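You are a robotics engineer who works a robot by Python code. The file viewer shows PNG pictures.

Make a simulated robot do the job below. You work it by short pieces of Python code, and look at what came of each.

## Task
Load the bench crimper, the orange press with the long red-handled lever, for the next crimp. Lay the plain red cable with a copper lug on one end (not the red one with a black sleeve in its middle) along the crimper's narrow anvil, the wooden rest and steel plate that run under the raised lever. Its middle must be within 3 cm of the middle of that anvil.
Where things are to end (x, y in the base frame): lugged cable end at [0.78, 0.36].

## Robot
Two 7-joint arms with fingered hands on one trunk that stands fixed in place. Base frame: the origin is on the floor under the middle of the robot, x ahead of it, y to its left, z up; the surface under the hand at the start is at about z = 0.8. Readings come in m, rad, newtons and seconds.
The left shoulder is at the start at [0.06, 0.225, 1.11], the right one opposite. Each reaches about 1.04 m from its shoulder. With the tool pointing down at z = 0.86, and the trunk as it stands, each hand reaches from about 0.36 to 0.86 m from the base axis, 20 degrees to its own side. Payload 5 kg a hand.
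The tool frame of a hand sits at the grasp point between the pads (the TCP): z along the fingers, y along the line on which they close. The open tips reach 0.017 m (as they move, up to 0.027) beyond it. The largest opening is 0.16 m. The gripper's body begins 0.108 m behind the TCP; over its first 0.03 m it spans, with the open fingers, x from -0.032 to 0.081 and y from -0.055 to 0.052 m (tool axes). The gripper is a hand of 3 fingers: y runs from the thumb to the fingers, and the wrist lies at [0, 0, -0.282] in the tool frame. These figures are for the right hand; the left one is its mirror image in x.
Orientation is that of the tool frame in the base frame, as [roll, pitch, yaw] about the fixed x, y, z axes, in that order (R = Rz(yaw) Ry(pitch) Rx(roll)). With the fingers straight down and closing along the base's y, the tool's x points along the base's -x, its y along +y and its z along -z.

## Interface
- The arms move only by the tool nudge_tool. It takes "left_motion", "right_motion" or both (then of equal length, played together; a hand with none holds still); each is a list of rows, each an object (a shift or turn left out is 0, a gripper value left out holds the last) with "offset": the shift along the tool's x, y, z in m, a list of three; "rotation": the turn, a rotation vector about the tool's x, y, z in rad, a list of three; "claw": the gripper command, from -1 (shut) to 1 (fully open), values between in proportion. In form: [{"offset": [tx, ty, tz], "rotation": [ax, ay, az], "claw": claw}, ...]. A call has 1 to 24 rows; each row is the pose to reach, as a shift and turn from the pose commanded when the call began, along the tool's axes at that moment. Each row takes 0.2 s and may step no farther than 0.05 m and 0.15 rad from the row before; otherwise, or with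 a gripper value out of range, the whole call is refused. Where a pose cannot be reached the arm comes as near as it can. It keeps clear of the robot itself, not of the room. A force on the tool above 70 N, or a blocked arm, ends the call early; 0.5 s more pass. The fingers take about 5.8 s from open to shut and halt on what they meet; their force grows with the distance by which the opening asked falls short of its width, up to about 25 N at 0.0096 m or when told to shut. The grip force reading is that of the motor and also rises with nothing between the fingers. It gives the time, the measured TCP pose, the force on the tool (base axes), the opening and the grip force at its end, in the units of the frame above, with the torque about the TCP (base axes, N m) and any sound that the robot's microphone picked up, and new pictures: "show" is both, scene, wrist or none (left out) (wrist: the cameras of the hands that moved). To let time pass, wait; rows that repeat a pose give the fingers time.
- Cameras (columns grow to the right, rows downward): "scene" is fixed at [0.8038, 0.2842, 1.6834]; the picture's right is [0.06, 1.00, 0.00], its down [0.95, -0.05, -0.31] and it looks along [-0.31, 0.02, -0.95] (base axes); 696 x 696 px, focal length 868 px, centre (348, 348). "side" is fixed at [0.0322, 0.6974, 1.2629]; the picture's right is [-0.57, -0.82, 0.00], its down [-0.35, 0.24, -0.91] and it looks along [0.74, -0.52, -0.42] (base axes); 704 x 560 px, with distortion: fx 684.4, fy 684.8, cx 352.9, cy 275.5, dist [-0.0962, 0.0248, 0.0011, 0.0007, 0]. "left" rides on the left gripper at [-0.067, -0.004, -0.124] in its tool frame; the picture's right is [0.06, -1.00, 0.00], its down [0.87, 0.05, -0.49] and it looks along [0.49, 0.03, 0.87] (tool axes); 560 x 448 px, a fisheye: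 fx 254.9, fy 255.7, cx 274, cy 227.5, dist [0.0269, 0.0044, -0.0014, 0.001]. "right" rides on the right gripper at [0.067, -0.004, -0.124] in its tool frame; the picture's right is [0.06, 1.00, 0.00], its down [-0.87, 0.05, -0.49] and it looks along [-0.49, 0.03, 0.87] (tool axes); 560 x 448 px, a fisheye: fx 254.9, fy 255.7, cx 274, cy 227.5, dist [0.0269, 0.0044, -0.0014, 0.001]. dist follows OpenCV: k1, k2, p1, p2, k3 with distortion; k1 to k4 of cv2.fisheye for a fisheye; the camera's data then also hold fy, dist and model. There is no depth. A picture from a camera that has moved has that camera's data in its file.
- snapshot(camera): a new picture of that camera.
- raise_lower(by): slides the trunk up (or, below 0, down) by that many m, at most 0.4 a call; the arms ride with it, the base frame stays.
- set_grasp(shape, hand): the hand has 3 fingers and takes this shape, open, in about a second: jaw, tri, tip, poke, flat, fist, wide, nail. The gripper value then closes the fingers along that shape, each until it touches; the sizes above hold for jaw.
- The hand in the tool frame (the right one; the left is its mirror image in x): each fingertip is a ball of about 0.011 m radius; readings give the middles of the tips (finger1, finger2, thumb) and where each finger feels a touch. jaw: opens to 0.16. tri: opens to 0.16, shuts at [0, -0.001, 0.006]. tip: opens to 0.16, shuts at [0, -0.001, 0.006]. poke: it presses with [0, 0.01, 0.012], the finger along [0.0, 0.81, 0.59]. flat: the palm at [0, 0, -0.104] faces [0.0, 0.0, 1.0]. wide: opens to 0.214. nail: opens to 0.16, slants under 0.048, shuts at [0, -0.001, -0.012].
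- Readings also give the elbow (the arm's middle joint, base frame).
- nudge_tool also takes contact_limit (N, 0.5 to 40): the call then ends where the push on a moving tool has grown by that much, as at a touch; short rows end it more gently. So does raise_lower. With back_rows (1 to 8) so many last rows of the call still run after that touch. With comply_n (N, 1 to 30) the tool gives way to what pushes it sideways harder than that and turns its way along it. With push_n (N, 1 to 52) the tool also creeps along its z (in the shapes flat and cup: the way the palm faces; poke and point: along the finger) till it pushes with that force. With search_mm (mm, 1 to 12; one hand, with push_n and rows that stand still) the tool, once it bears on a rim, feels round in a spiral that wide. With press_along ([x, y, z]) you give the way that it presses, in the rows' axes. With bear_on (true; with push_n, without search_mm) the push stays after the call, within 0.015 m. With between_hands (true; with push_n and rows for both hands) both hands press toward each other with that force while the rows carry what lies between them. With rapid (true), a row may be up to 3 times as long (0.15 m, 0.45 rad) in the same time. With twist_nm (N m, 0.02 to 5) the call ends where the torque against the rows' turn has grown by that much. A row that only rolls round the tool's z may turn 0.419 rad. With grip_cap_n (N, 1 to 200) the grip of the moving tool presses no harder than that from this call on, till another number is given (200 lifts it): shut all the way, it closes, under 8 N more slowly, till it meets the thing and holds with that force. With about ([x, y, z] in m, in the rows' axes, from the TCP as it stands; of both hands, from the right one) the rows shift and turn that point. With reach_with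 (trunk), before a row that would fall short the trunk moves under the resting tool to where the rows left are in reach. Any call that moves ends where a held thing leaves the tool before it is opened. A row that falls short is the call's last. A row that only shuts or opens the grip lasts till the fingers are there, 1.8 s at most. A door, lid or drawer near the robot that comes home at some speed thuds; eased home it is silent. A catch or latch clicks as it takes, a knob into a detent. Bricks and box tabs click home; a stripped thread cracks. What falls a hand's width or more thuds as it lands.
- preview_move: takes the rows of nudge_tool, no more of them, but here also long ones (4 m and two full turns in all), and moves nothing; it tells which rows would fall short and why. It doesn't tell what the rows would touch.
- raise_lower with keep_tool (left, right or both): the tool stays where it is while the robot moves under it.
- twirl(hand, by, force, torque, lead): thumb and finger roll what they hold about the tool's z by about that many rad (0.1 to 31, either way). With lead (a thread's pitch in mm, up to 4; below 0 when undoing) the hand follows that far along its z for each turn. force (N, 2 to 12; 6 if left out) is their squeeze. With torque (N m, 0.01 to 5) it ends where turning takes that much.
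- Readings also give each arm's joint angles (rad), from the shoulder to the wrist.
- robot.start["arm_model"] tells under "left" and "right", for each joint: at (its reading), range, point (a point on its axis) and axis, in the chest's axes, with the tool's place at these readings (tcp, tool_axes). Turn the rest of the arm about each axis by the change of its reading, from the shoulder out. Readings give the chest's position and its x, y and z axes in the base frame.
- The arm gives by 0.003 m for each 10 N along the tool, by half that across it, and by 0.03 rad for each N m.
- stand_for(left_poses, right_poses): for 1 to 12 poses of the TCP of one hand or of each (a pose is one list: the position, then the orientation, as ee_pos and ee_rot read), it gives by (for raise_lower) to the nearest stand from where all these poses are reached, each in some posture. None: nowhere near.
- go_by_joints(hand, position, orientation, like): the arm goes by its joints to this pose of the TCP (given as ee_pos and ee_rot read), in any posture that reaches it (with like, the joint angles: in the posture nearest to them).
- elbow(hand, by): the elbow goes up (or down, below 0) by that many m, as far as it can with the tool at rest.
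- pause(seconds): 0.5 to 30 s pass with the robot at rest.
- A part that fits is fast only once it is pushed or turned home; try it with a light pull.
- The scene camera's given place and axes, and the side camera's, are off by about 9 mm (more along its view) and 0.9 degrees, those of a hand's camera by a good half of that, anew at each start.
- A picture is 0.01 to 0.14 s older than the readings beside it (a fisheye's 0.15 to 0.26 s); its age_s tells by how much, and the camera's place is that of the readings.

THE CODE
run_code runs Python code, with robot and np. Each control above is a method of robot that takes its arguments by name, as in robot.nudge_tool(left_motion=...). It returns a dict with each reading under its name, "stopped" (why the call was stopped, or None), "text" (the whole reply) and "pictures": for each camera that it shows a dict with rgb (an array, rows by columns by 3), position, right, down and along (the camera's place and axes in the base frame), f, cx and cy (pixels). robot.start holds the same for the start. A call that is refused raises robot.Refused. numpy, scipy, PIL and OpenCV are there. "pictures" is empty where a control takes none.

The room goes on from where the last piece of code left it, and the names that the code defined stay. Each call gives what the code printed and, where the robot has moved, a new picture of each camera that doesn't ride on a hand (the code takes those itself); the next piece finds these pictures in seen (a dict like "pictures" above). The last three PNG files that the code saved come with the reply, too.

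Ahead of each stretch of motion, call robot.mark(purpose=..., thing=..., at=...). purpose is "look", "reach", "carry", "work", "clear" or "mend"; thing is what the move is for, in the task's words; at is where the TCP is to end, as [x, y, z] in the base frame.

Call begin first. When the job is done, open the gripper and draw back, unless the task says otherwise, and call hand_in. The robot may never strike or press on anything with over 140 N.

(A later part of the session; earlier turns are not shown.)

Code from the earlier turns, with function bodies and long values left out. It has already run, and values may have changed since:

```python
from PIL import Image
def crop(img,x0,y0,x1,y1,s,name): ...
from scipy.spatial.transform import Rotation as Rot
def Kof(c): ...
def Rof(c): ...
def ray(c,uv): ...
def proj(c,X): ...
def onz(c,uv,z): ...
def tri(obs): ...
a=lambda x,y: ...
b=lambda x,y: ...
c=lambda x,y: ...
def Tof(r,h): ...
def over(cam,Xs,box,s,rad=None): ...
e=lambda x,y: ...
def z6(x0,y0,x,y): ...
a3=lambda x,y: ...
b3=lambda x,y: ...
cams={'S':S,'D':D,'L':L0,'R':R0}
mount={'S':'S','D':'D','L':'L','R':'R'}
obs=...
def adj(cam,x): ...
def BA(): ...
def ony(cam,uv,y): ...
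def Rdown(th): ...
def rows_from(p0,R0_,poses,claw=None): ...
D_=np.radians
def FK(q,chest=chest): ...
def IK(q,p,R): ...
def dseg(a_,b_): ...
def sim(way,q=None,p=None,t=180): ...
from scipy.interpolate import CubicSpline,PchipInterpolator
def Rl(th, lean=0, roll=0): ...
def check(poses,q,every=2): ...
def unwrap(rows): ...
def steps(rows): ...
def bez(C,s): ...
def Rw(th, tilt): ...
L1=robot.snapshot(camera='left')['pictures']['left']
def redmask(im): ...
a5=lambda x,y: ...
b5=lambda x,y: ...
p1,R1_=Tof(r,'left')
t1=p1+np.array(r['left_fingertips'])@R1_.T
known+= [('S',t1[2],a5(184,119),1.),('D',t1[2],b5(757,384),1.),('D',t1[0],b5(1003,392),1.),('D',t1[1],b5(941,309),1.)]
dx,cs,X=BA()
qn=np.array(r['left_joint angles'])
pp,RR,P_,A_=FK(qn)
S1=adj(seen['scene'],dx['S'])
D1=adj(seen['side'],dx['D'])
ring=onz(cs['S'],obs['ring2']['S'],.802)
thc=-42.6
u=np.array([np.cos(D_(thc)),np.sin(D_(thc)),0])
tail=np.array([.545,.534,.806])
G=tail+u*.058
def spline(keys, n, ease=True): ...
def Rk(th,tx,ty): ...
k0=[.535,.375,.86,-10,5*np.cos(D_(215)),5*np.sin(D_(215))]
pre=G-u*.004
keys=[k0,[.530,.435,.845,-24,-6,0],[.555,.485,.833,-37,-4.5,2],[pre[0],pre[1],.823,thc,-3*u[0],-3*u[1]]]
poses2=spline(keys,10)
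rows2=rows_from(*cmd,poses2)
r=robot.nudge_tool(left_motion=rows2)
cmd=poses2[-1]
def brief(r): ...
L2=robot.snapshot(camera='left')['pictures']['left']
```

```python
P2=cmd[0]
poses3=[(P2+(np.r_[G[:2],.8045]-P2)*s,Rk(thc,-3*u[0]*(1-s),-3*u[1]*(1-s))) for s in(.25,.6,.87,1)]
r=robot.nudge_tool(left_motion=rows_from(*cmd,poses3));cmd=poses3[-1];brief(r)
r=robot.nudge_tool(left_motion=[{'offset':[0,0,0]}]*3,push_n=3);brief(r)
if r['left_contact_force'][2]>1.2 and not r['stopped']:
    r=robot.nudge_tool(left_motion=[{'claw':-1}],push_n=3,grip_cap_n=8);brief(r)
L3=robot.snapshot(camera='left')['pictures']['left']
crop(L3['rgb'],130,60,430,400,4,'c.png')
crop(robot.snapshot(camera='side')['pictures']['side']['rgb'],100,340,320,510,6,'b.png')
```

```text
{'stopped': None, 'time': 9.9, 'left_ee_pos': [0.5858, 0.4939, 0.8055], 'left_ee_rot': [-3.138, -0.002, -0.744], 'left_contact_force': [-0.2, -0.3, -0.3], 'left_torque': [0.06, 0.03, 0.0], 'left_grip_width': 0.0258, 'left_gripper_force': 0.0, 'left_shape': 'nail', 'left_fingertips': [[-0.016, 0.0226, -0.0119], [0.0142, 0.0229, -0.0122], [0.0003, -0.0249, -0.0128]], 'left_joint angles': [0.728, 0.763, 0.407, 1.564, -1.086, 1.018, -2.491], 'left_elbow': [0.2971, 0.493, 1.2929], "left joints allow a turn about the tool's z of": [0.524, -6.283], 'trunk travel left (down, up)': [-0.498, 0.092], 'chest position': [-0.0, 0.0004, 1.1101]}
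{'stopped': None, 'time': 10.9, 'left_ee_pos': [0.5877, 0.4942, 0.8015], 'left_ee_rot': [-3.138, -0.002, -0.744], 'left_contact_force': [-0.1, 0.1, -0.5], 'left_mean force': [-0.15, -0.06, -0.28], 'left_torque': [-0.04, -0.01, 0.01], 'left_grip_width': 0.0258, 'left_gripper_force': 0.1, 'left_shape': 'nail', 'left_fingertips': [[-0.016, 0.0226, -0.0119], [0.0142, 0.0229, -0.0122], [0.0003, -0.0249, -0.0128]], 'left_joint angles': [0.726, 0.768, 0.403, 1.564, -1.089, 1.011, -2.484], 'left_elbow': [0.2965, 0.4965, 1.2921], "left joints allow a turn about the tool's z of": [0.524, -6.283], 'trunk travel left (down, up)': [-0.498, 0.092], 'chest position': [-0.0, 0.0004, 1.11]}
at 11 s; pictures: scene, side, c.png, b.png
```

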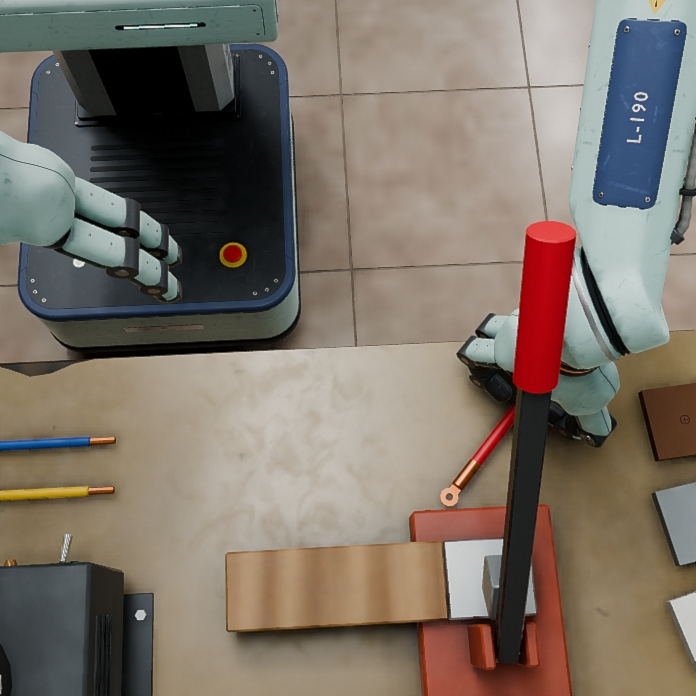

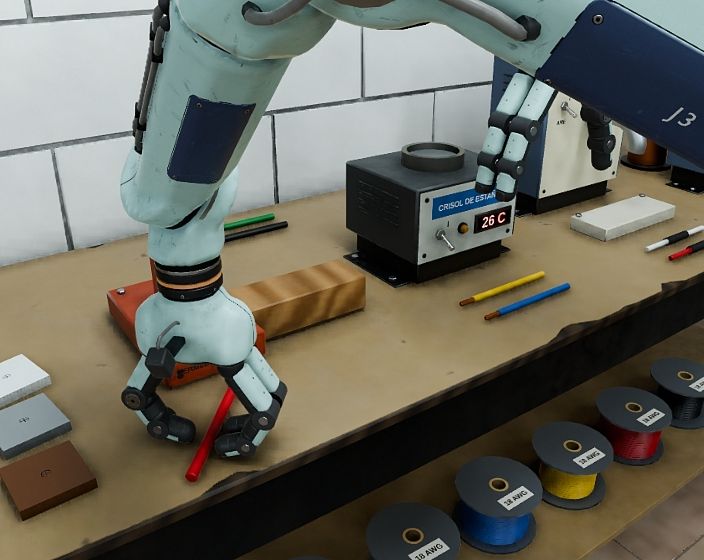

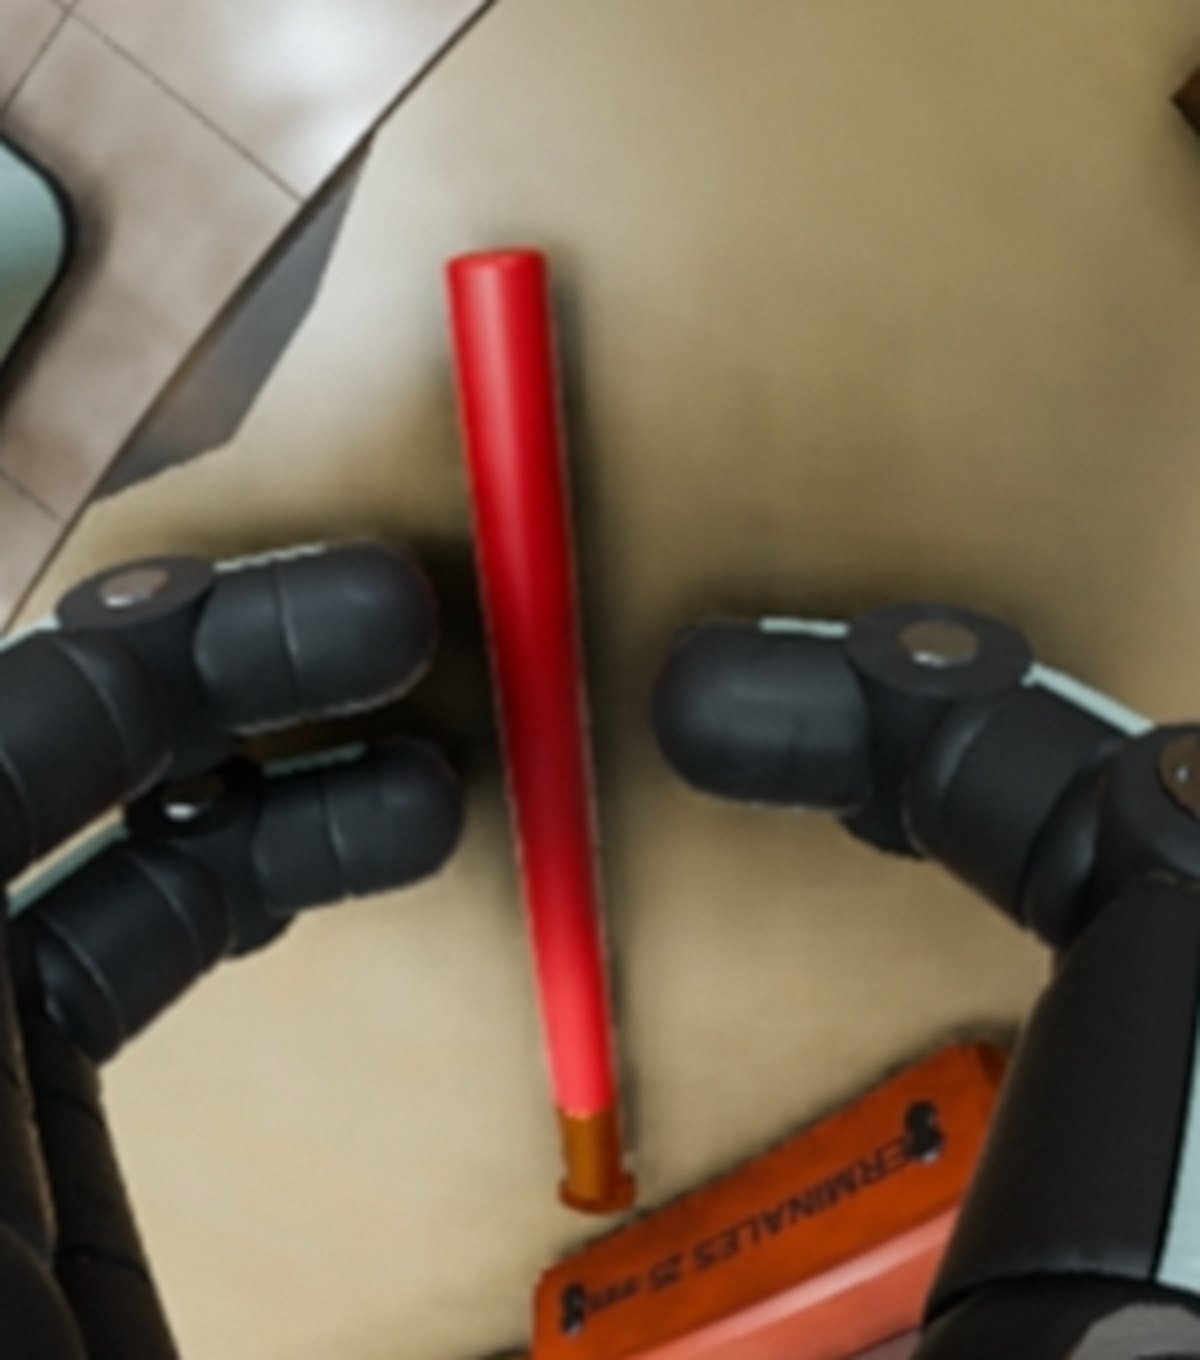

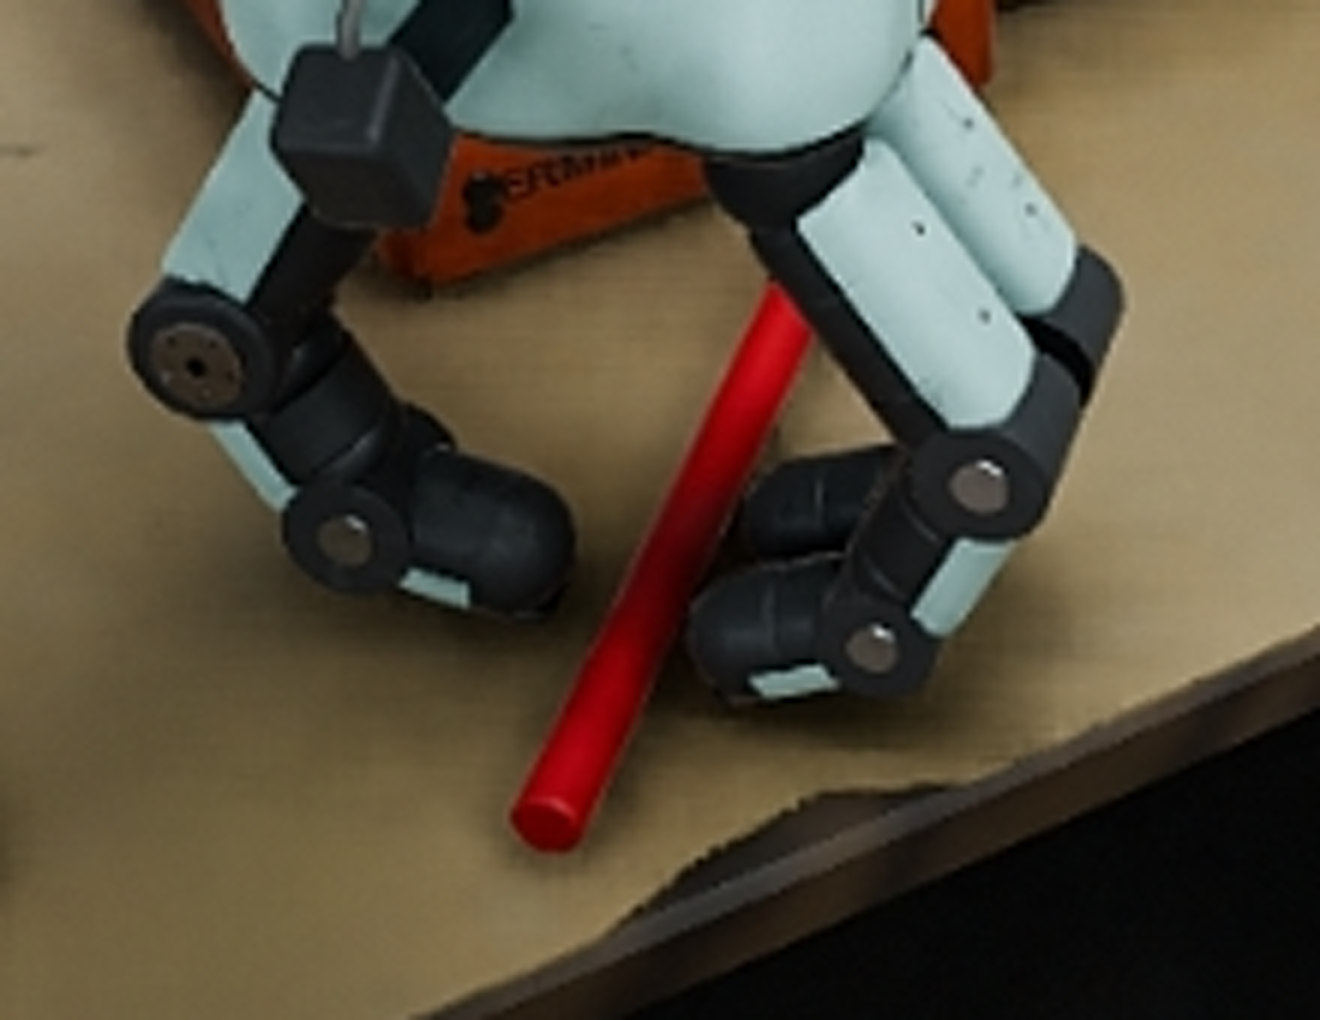

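```python
r=robot.nudge_tool(left_motion=[{'offset':[0,0,0]}]*4,push_n=3);brief(r)
if r['left_contact_force'][2]>1.2 and not r['stopped']:
    r=robot.nudge_tool(left_motion=[{'claw':-1}],push_n=3,grip_cap_n=8);brief(r)
L3=robot.snapshot(camera='left')['pictures']['left']
crop(L3['rgb'],130,60,430,400,4,'c.png')
crop(robot.snapshot(camera='side')['pictures']['side']['rgb'],100,340,320,510,6,'b.png')
```

```text
{'stopped': None, 'time': 12.3, 'left_ee_pos': [0.5874, 0.4935, 0.7973], 'left_ee_rot': [-3.138, -0.002, -0.744], 'left_contact_force': [-0.3, -0.3, 1.7], 'left_mean force': [-0.14, 0.02, 1.07], 'left_torque': [-0.04, 0.02, -0.03], 'left_grip_width': 0.0263, 'left_gripper_force': 0.0, 'left_shape': 'nail', 'left_fingertips': [[-0.016, 0.0226, -0.0119], [0.0142, 0.0229, -0.0122], [-0.0002, -0.0253, -0.0142]], 'left_touch': [[-0.0171, 0.0201, -0.0015], [0.0138, 0.0197, -0.0019], [0.0001, -0.0255, -0.0014]], 'left_joint angles': [0.726, 0.775, 0.401, 1.56, -1.089, 1.007, -2.482], 'left_elbow': [0.2991, 0.4916, 1.2906], "left joints allow a turn about the tool's z of": [0.524, -6.283], 'trunk travel left (down, up)': [-0.498, 0.092], 'chest position': [-0.0001, 0.0003, 1.1101]}
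{'stopped': None, 'time': 13.9, 'left_ee_pos': [0.586, 0.4947, 0.7983], 'left_ee_rot': [-3.14, -0.002, -0.744], 'left_contact_force': [-0.5, -0.6, 1.0], 'left_torque': [0.01, -0.02, 0.0], 'left_grip_width': 0.0097, 'left_gripper_force': 7.8, 'left_shape': 'nail', 'left_fingertips': [[-0.0155, 0.0142, -0.0114], [0.0149, 0.0148, -0.0124], [-0.0001, -0.0182, -0.0137]], 'left_touch': [[-0.0149, 0.0069, -0.0098], [0.0154, 0.0073, -0.0098], [-0.0002, -0.0088, -0.0134]], 'left_joint angles': [0.728, 0.775, 0.401, 1.562, -1.089, 1.005, -2.482], 'left_elbow': [0.2999, 0.4967, 1.2869], "left joints allow a turn about the tool's z of": [0.524, -6.283], 'trunk travel left (down, up)': [-0.498, 0.092], 'chest position': [-0.0001, 0.0003, 1.11]}
at 14 s; pictures: scene, side, c.png, b.png
```

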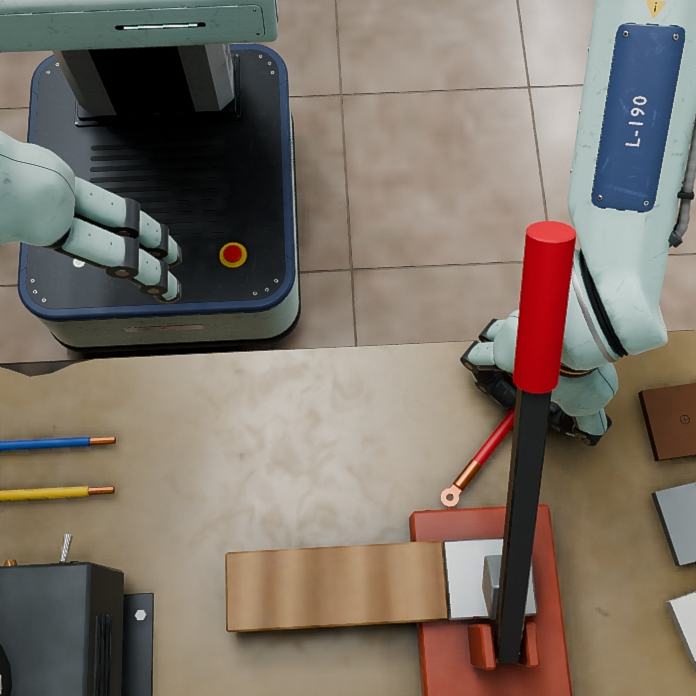

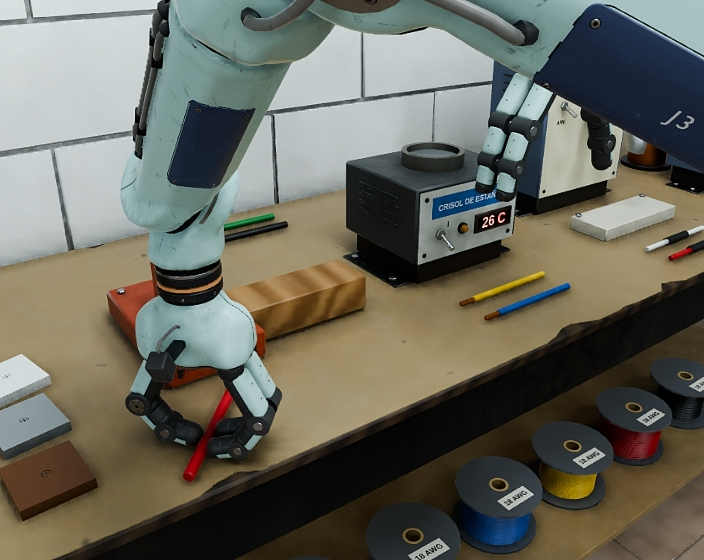

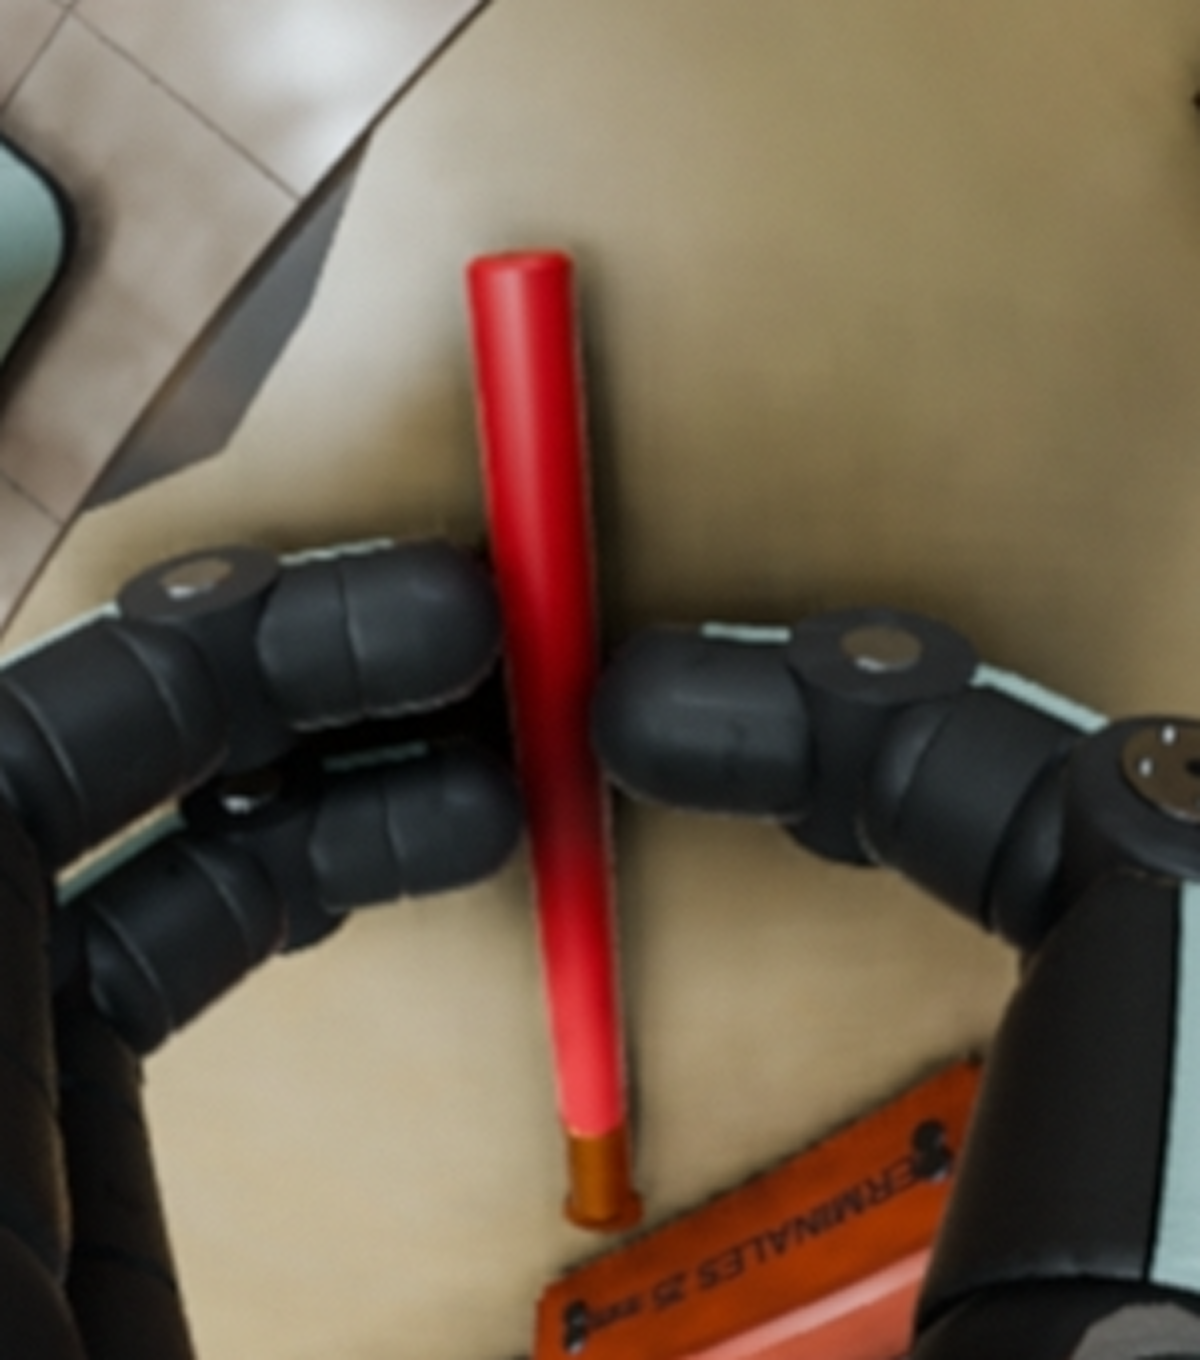

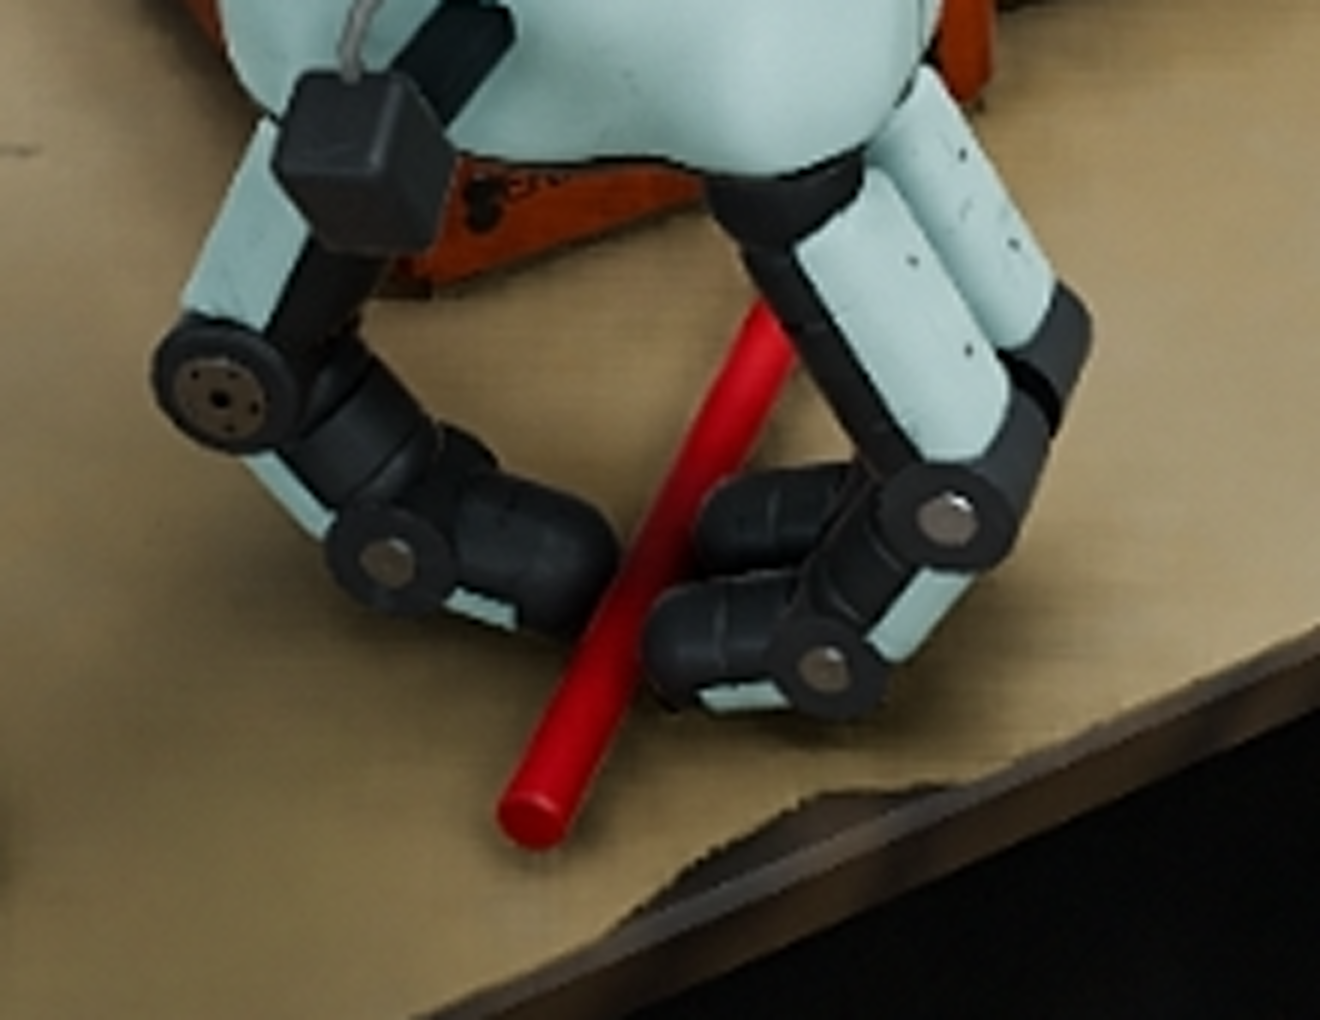

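```python
cmd=(np.r_[G[:2],.7972],Rk(thc,0,0))
robot.mark(purpose='carry',thing='plain red cable with a copper lug',at=[0.769,0.305,0.85])
poses4=[(cmd[0]+[0,0,.006],Rk(thc,-.3,0)),(cmd[0]+[-.001,0,.014],Rk(thc,-1.5,.3)),(cmd[0]+[-.003,0,.022],Rk(thc,-3,.6))]
check(poses4,np.array(r['left_joint angles']),1)
r=robot.nudge_tool(left_motion=rows_from(*cmd,poses4));cmd=poses4[-1];brief(r)
L4=robot.snapshot(camera='left')['pictures']['left']
crop(L4['rgb'],130,60,430,400,4,'c.png')
crop(robot.snapshot(camera='side')['pictures']['side']['rgb'],100,320,320,490,6,'b.png')
```

```text
0 [0.588 0.495 0.803] q7 -2.48 elb [0.298 0.495 1.293] fore 0.093 axis 0.093 cam 0.194 fing 0.132
1 [0.587 0.495 0.811] q7 -2.48 elb [0.29  0.497 1.3  ] fore 0.094 axis 0.094 cam 0.193 fing 0.130
2 [0.585 0.495 0.819] q7 -2.47 elb [0.281 0.499 1.308] fore 0.097 axis 0.097 cam 0.194 fing 0.130
{'stopped': None, 'time': 14.8, 'left_ee_pos': [0.5824, 0.4939, 0.8194], 'left_ee_rot': [-3.114, -0.045, -0.748], 'left_contact_force': [0.3, -0.3, -0.4], 'left_torque': [0.02, 0.01, -0.01], 'left_grip_width': 0.009, 'left_gripper_force': 7.7, 'left_shape': 'nail', 'left_fingertips': [[-0.0155, 0.0142, -0.0114], [0.0149, 0.0148, -0.0124], [-0.0001, -0.0182, -0.0137]], 'left_touch': [[-0.0149, 0.0049, -0.0119], [0.0153, 0.0061, -0.012], [-0.0004, -0.0076, -0.0137]], 'left_joint angles': [0.761, 0.712, 0.429, 1.625, -1.063, 0.951, -2.47], 'left_elbow': [0.2794, 0.4991, 1.3086], "left joints allow a turn about the tool's z of": [0.524, -6.283], 'trunk travel left (down, up)': [-0.498, 0.092], 'chest position': [-0.0001, 0.0004, 1.11]}
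at 15 s; pictures: scene, side, c.png, b.png
```

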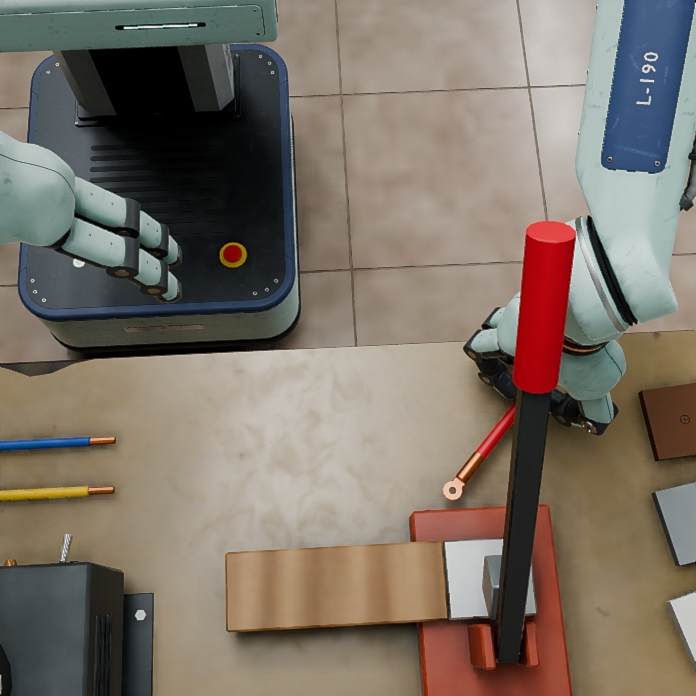

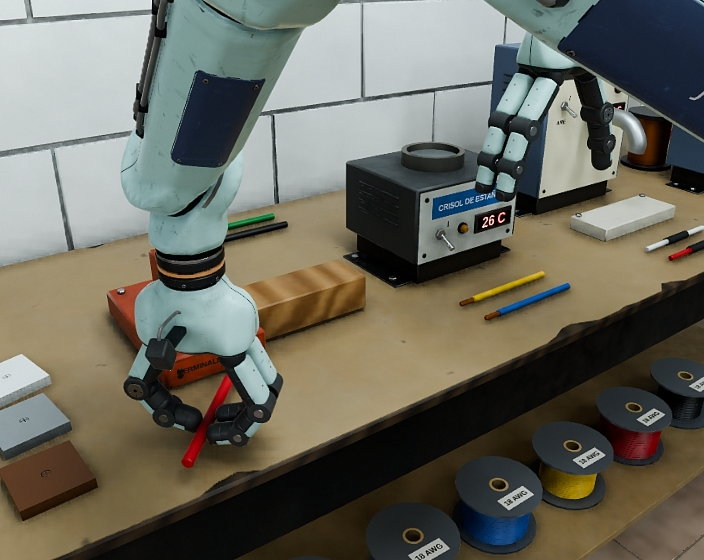

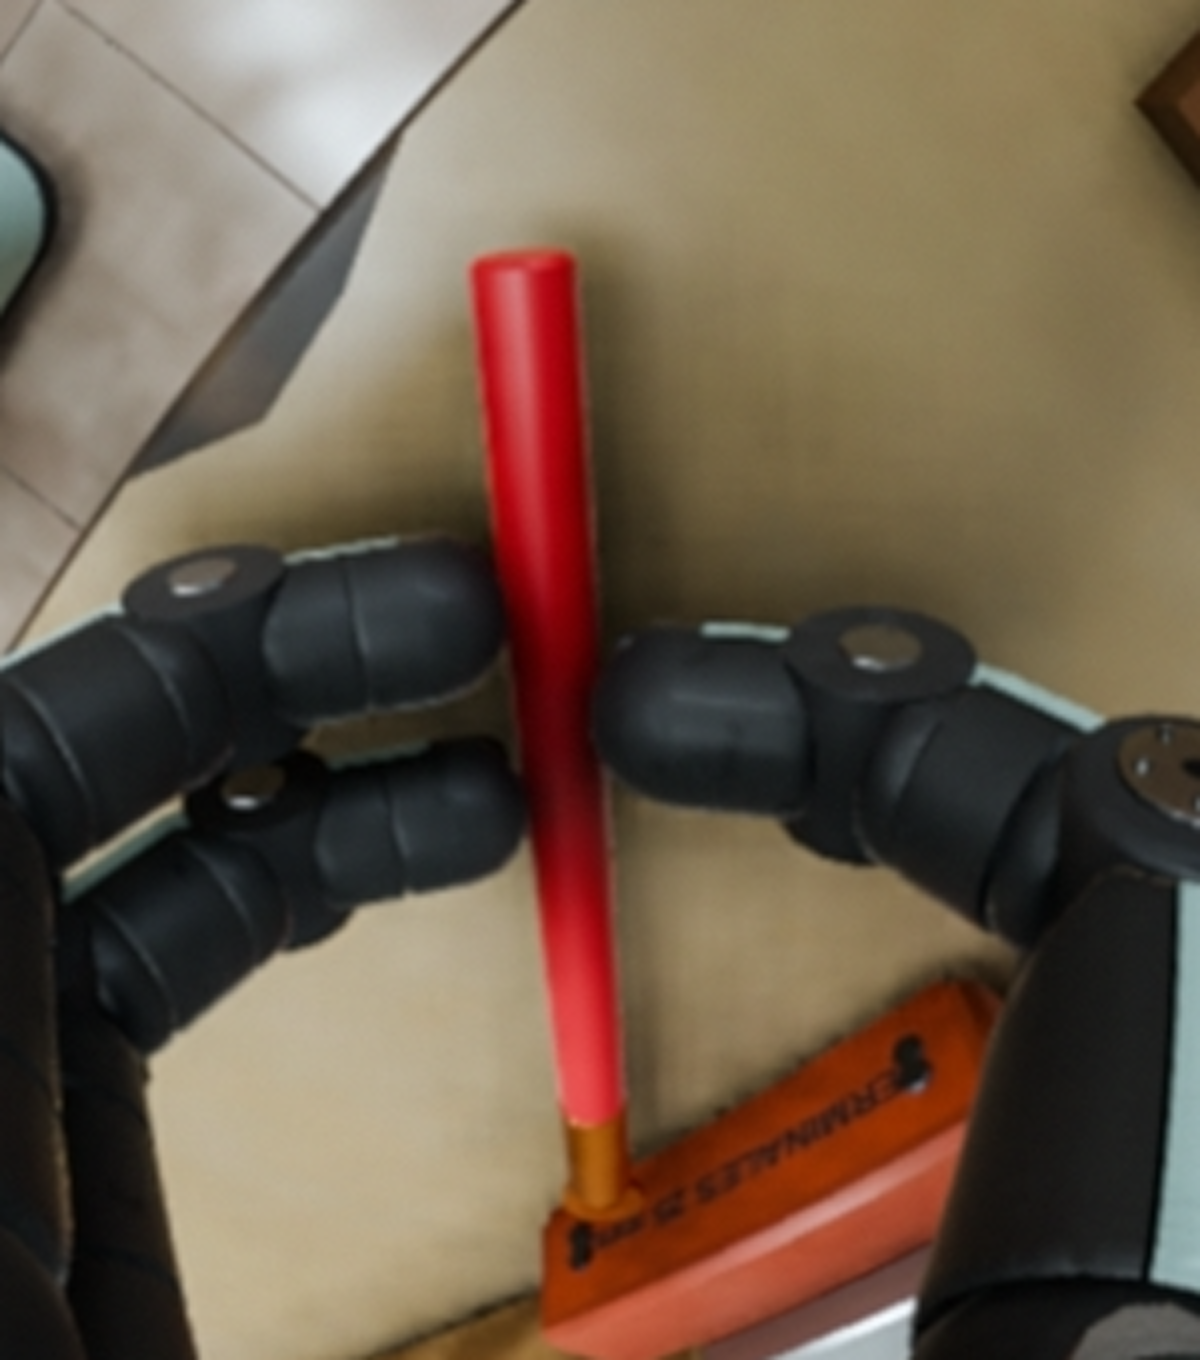

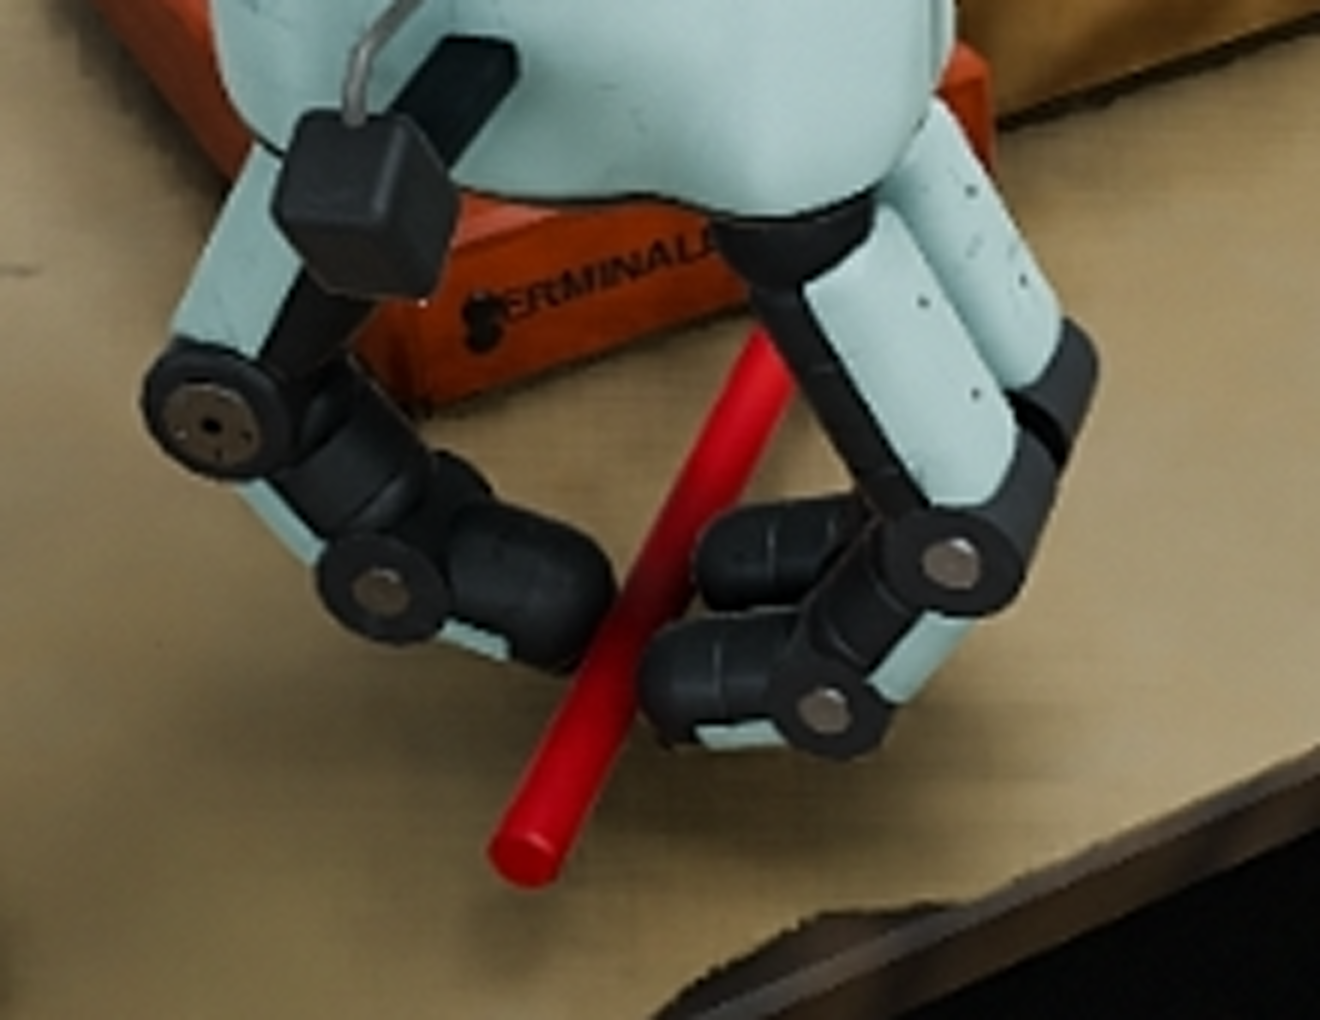

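```python
cab=np.array([[x,-.002,-.007] for x in np.linspace(-.058,.142,21)])
fin2=np.array([(x,y,z) for x in(-.026,0,.026) for y,z in((.02,0),(-.02,0),(.05,-.005),(-.05,-.005),(.075,-.05),(-.075,-.05))])
def dbox(Q,lo,hi): return np.linalg.norm(np.maximum(0,np.maximum(np.array(lo)-Q,Q-np.array(hi))),axis=1).min()
die=np.vstack([np.linspace([.752,y,.923],[.779,y,.891],12) for y in(.414,.43,.446)]+[np.linspace([.779,y,.891],[.805,y,.915],12) for y in(.414,.43,.446)])
def check2(poses,q):
    for i,(p,R) in enumerate(poses):
        q=IK(q,np.array(p),R);pp,RR,P_,A_=FK(q);Q=p+cab@R.T;F=p+fin2@R.T
        print(i,np.round(p,3),'lug',Q[-1].round(3),'fore %.3f axis %.3f | cable base %.3f anvil %.3f post %.3f die %.3f | fing anvil %.3f'%(dseg(P_[4],P_[5]),dseg(P_[5],pp),dbox(Q,[.7,.364,.8],[.92,.497,.837]),dbox(Q,[.731,.188,.8],[.803,.471,.851]),dbox(Q,[.803,.40,.8],[.85,.46,.93]),np.linalg.norm(Q[:,None]-die[None],axis=2).min(),dbox(F,[.731,.188,.8],[.803,.471,.851])))
    return q
keys=[[*cmd[0],thc,-3,.6],[.558,.44,.842,-30,-11.5,0],[.580,.36,.868,-2,-9.5,-2],[.65,.315,.882,48,-3,-2],[.73,.299,.875,83,0,-.7],[.769,.303,.862,90,0,0]]
poses5=spline(keys,24)
q5=check2(poses5,np.array(r['left_joint angles']))
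rows5=rows_from(*cmd,poses5);print(steps(rows5));print(robot.preview_move(left_motion=rows5)['text'])
```

```text
0 [0.58  0.487 0.823] lug [0.688 0.396 0.839] fore 0.097 axis 0.097 | cable base 0.013 anvil 0.043 post 0.115 die 0.105 | fing anvil 0.106
1 [0.571 0.473 0.829] lug [0.683 0.387 0.85 ] fore 0.101 axis 0.101 | cable base 0.022 anvil 0.048 post 0.121 die 0.103 | fing anvil 0.112
2 [0.563 0.455 0.836] lug [0.679 0.378 0.863] fore 0.107 axis 0.107 | cable base 0.034 anvil 0.053 post 0.126 die 0.101 | fing anvil 0.121
3 [0.558 0.438 0.843] lug [0.678 0.37  0.875] fore 0.112 axis 0.112 | cable base 0.044 anvil 0.058 post 0.128 die 0.099 | fing anvil 0.128
4 [0.557 0.421 0.849] lug [0.682 0.363 0.883] fore 0.112 axis 0.112 | cable base 0.050 anvil 0.059 post 0.127 die 0.096 | fing anvil 0.133
5 [0.559 0.404 0.855] lug [0.689 0.357 0.89 ] fore 0.110 axis 0.111 | cable base 0.054 anvil 0.057 post 0.122 die 0.091 | fing anvil 0.134
6 [0.564 0.387 0.86 ] lug [0.698 0.354 0.894] fore 0.107 axis 0.108 | cable base 0.057 anvil 0.054 post 0.115 die 0.086 | fing anvil 0.133
7 [0.572 0.373 0.864] lug [0.709 0.354 0.897] fore 0.105 axis 0.106 | cable base 0.058 anvil 0.051 post 0.105 die 0.079 | fing anvil 0.131
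8 [0.58  0.36  0.868] lug [0.719 0.357 0.898] fore 0.103 axis 0.106 | cable base 0.058 anvil 0.049 post 0.094 die 0.071 | fing anvil 0.127
9 [0.589 0.349 0.871] lug [0.728 0.363 0.899] fore 0.102 axis 0.108 | cable base 0.058 anvil 0.048 post 0.084 die 0.061 | fing anvil 0.116
10 [0.599 0.34  0.874] lug [0.735 0.372 0.9  ] fore 0.102 axis 0.110 | cable base 0.058 anvil 0.048 post 0.073 die 0.050 | fing anvil 0.101
11 [0.609 0.333 0.877] lug [0.741 0.383 0.9  ] fore 0.103 axis 0.113 | cable base 0.058 anvil 0.048 post 0.065 die 0.039 | fing anvil 0.087
12 [0.62  0.327 0.879] lug [0.744 0.395 0.9  ] fore 0.103 axis 0.116 | cable base 0.057 anvil 0.047 post 0.060 die 0.029 | fing anvil 0.074
13 [0.631 0.322 0.88 ] lug [0.745 0.406 0.899] fore 0.104 axis 0.120 | cable base 0.057 anvil 0.046 post 0.058 die 0.023 | fing anvil 0.062
14 [0.643 0.318 0.881] lug [0.744 0.416 0.898] fore 0.106 axis 0.123 | cable base 0.057 anvil 0.046 post 0.059 die 0.022 | fing anvil 0.052
15 [0.655 0.313 0.882] lug [0.742 0.425 0.897] fore 0.108 axis 0.126 | cable base 0.056 anvil 0.045 post 0.061 die 0.025 | fing anvil 0.044
16 [0.668 0.309 0.883] lug [0.739 0.431 0.896] fore 0.111 axis 0.129 | cable base 0.056 anvil 0.044 post 0.064 die 0.027 | fing anvil 0.039
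17 [0.681 0.304 0.883] lug [0.737 0.435 0.895] fore 0.114 axis 0.132 | cable base 0.055 anvil 0.043 post 0.066 die 0.030 | fing anvil 0.038
18 [0.696 0.301 0.882] lug [0.737 0.437 0.892] fore 0.116 axis 0.134 | cable base 0.053 anvil 0.041 post 0.066 die 0.032 | fing anvil 0.033
19 [0.712 0.299 0.879] lug [0.739 0.439 0.889] fore 0.117 axis 0.135 | cable base 0.051 anvil 0.037 post 0.064 die 0.033 | fing anvil 0.028
20 [0.73  0.299 0.875] lug [0.745 0.44  0.884] fore 0.117 axis 0.134 | cable base 0.046 anvil 0.031 post 0.058 die 0.031 | fing anvil 0.024
21 [0.748 0.3   0.869] lug [0.754 0.442 0.877] fore 0.115 axis 0.132 | cable base 0.040 anvil 0.025 post 0.049 die 0.028 | fing anvil 0.018
22 [0.762 0.302 0.865] lug [0.763 0.444 0.872] fore 0.113 axis 0.129 | cable base 0.035 anvil 0.020 post 0.040 die 0.025 | fing anvil 0.013
23 [0.769 0.303 0.862] lug [0.767 0.445 0.869] fore 0.113 axis 0.128 | cable base 0.032 anvil 0.018 post 0.036 die 0.025 | fing anvil 0.011
(np.float64(0.020394633786450313), np.float64(0.13821902987325563))
every row is in reach
left fingertips at the last pose, as now bent (base frame): [[0.782, 0.287, 0.874], [0.782, 0.317, 0.874], [0.75, 0.302, 0.876]]
at 15 s; pictures: scene, side
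```

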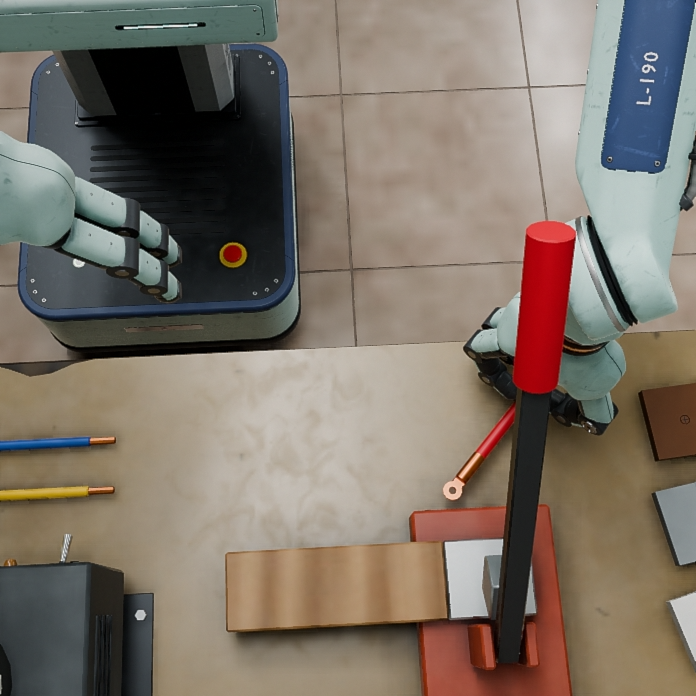

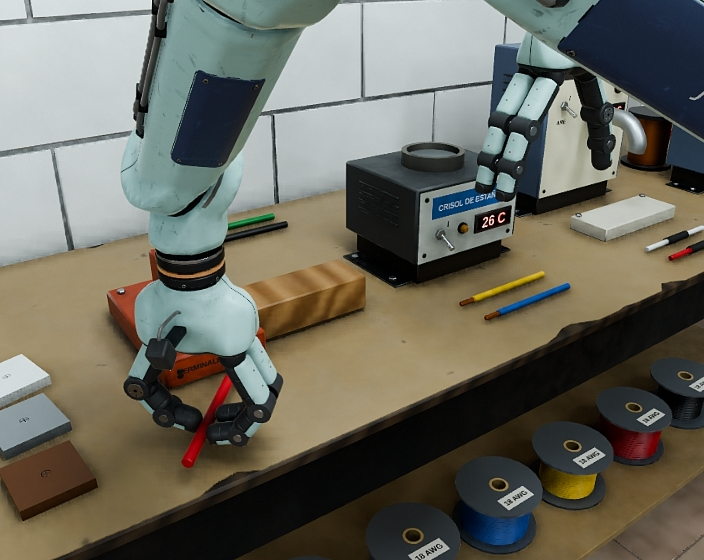

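```python
keys=[[*cmd[0],thc,-3,.6],[.558,.44,.840,-30,-11.5,0],[.578,.36,.862,-2,-9.5,-2],[.647,.315,.874,48,-3,-2],[.73,.299,.870,83,0,-.7],[.770,.304,.861,90,0,0]]
poses5=spline(keys,24)
rows5=rows_from(*cmd,poses5);print(steps(rows5));t=robot.preview_move(left_motion=rows5)['text'];print(t)
if t.startswith('every row'):
    r=robot.nudge_tool(left_motion=rows5);cmd=poses5[-1];brief(r)
    L5=robot.snapshot(camera='left')['pictures']['left']
    crop(L5['rgb'],130,60,430,400,4,'c.png')
    crop(robot.snapshot(camera='side')['pictures']['side']['rgb'],130,200,380,370,5,'b.png')
```

```text
(np.float64(0.020299237961305387), np.float64(0.13858806212062097))
every row is in reach
left fingertips at the last pose, as now bent (base frame): [[0.783, 0.288, 0.873], [0.783, 0.318, 0.873], [0.751, 0.303, 0.875]]
{'stopped': None, 'time': 20.0, 'left_ee_pos': [0.7683, 0.3027, 0.861], 'left_ee_rot': [3.138, -0.003, 1.565], 'left_contact_force': [0.7, 0.7, 0.0], 'left_torque': [-0.02, 0.01, -0.02], 'left_grip_width': 0.008, 'left_gripper_force': 8.0, 'left_shape': 'nail', 'left_fingertips': [[-0.0155, 0.0142, -0.0114], [0.0155, 0.0143, -0.0112], [0.0009, -0.0182, -0.013]], 'left_touch': [[-0.0148, 0.0047, -0.0123], [0.0144, 0.0048, -0.0114], [0.0002, -0.008, -0.0123]], 'left_joint angles': [0.115, 1.063, 0.065, 0.913, -0.836, 1.381, -0.305], 'left_elbow': [0.4276, 0.3178, 1.2485], "left joints allow a turn about the tool's z of": [2.793, -3.84], 'trunk travel left (down, up)': [-0.498, 0.092], 'chest position': [0.0001, 0.0006, 1.1101]}
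at 20 s; pictures: scene, side, c.png, b.png
```

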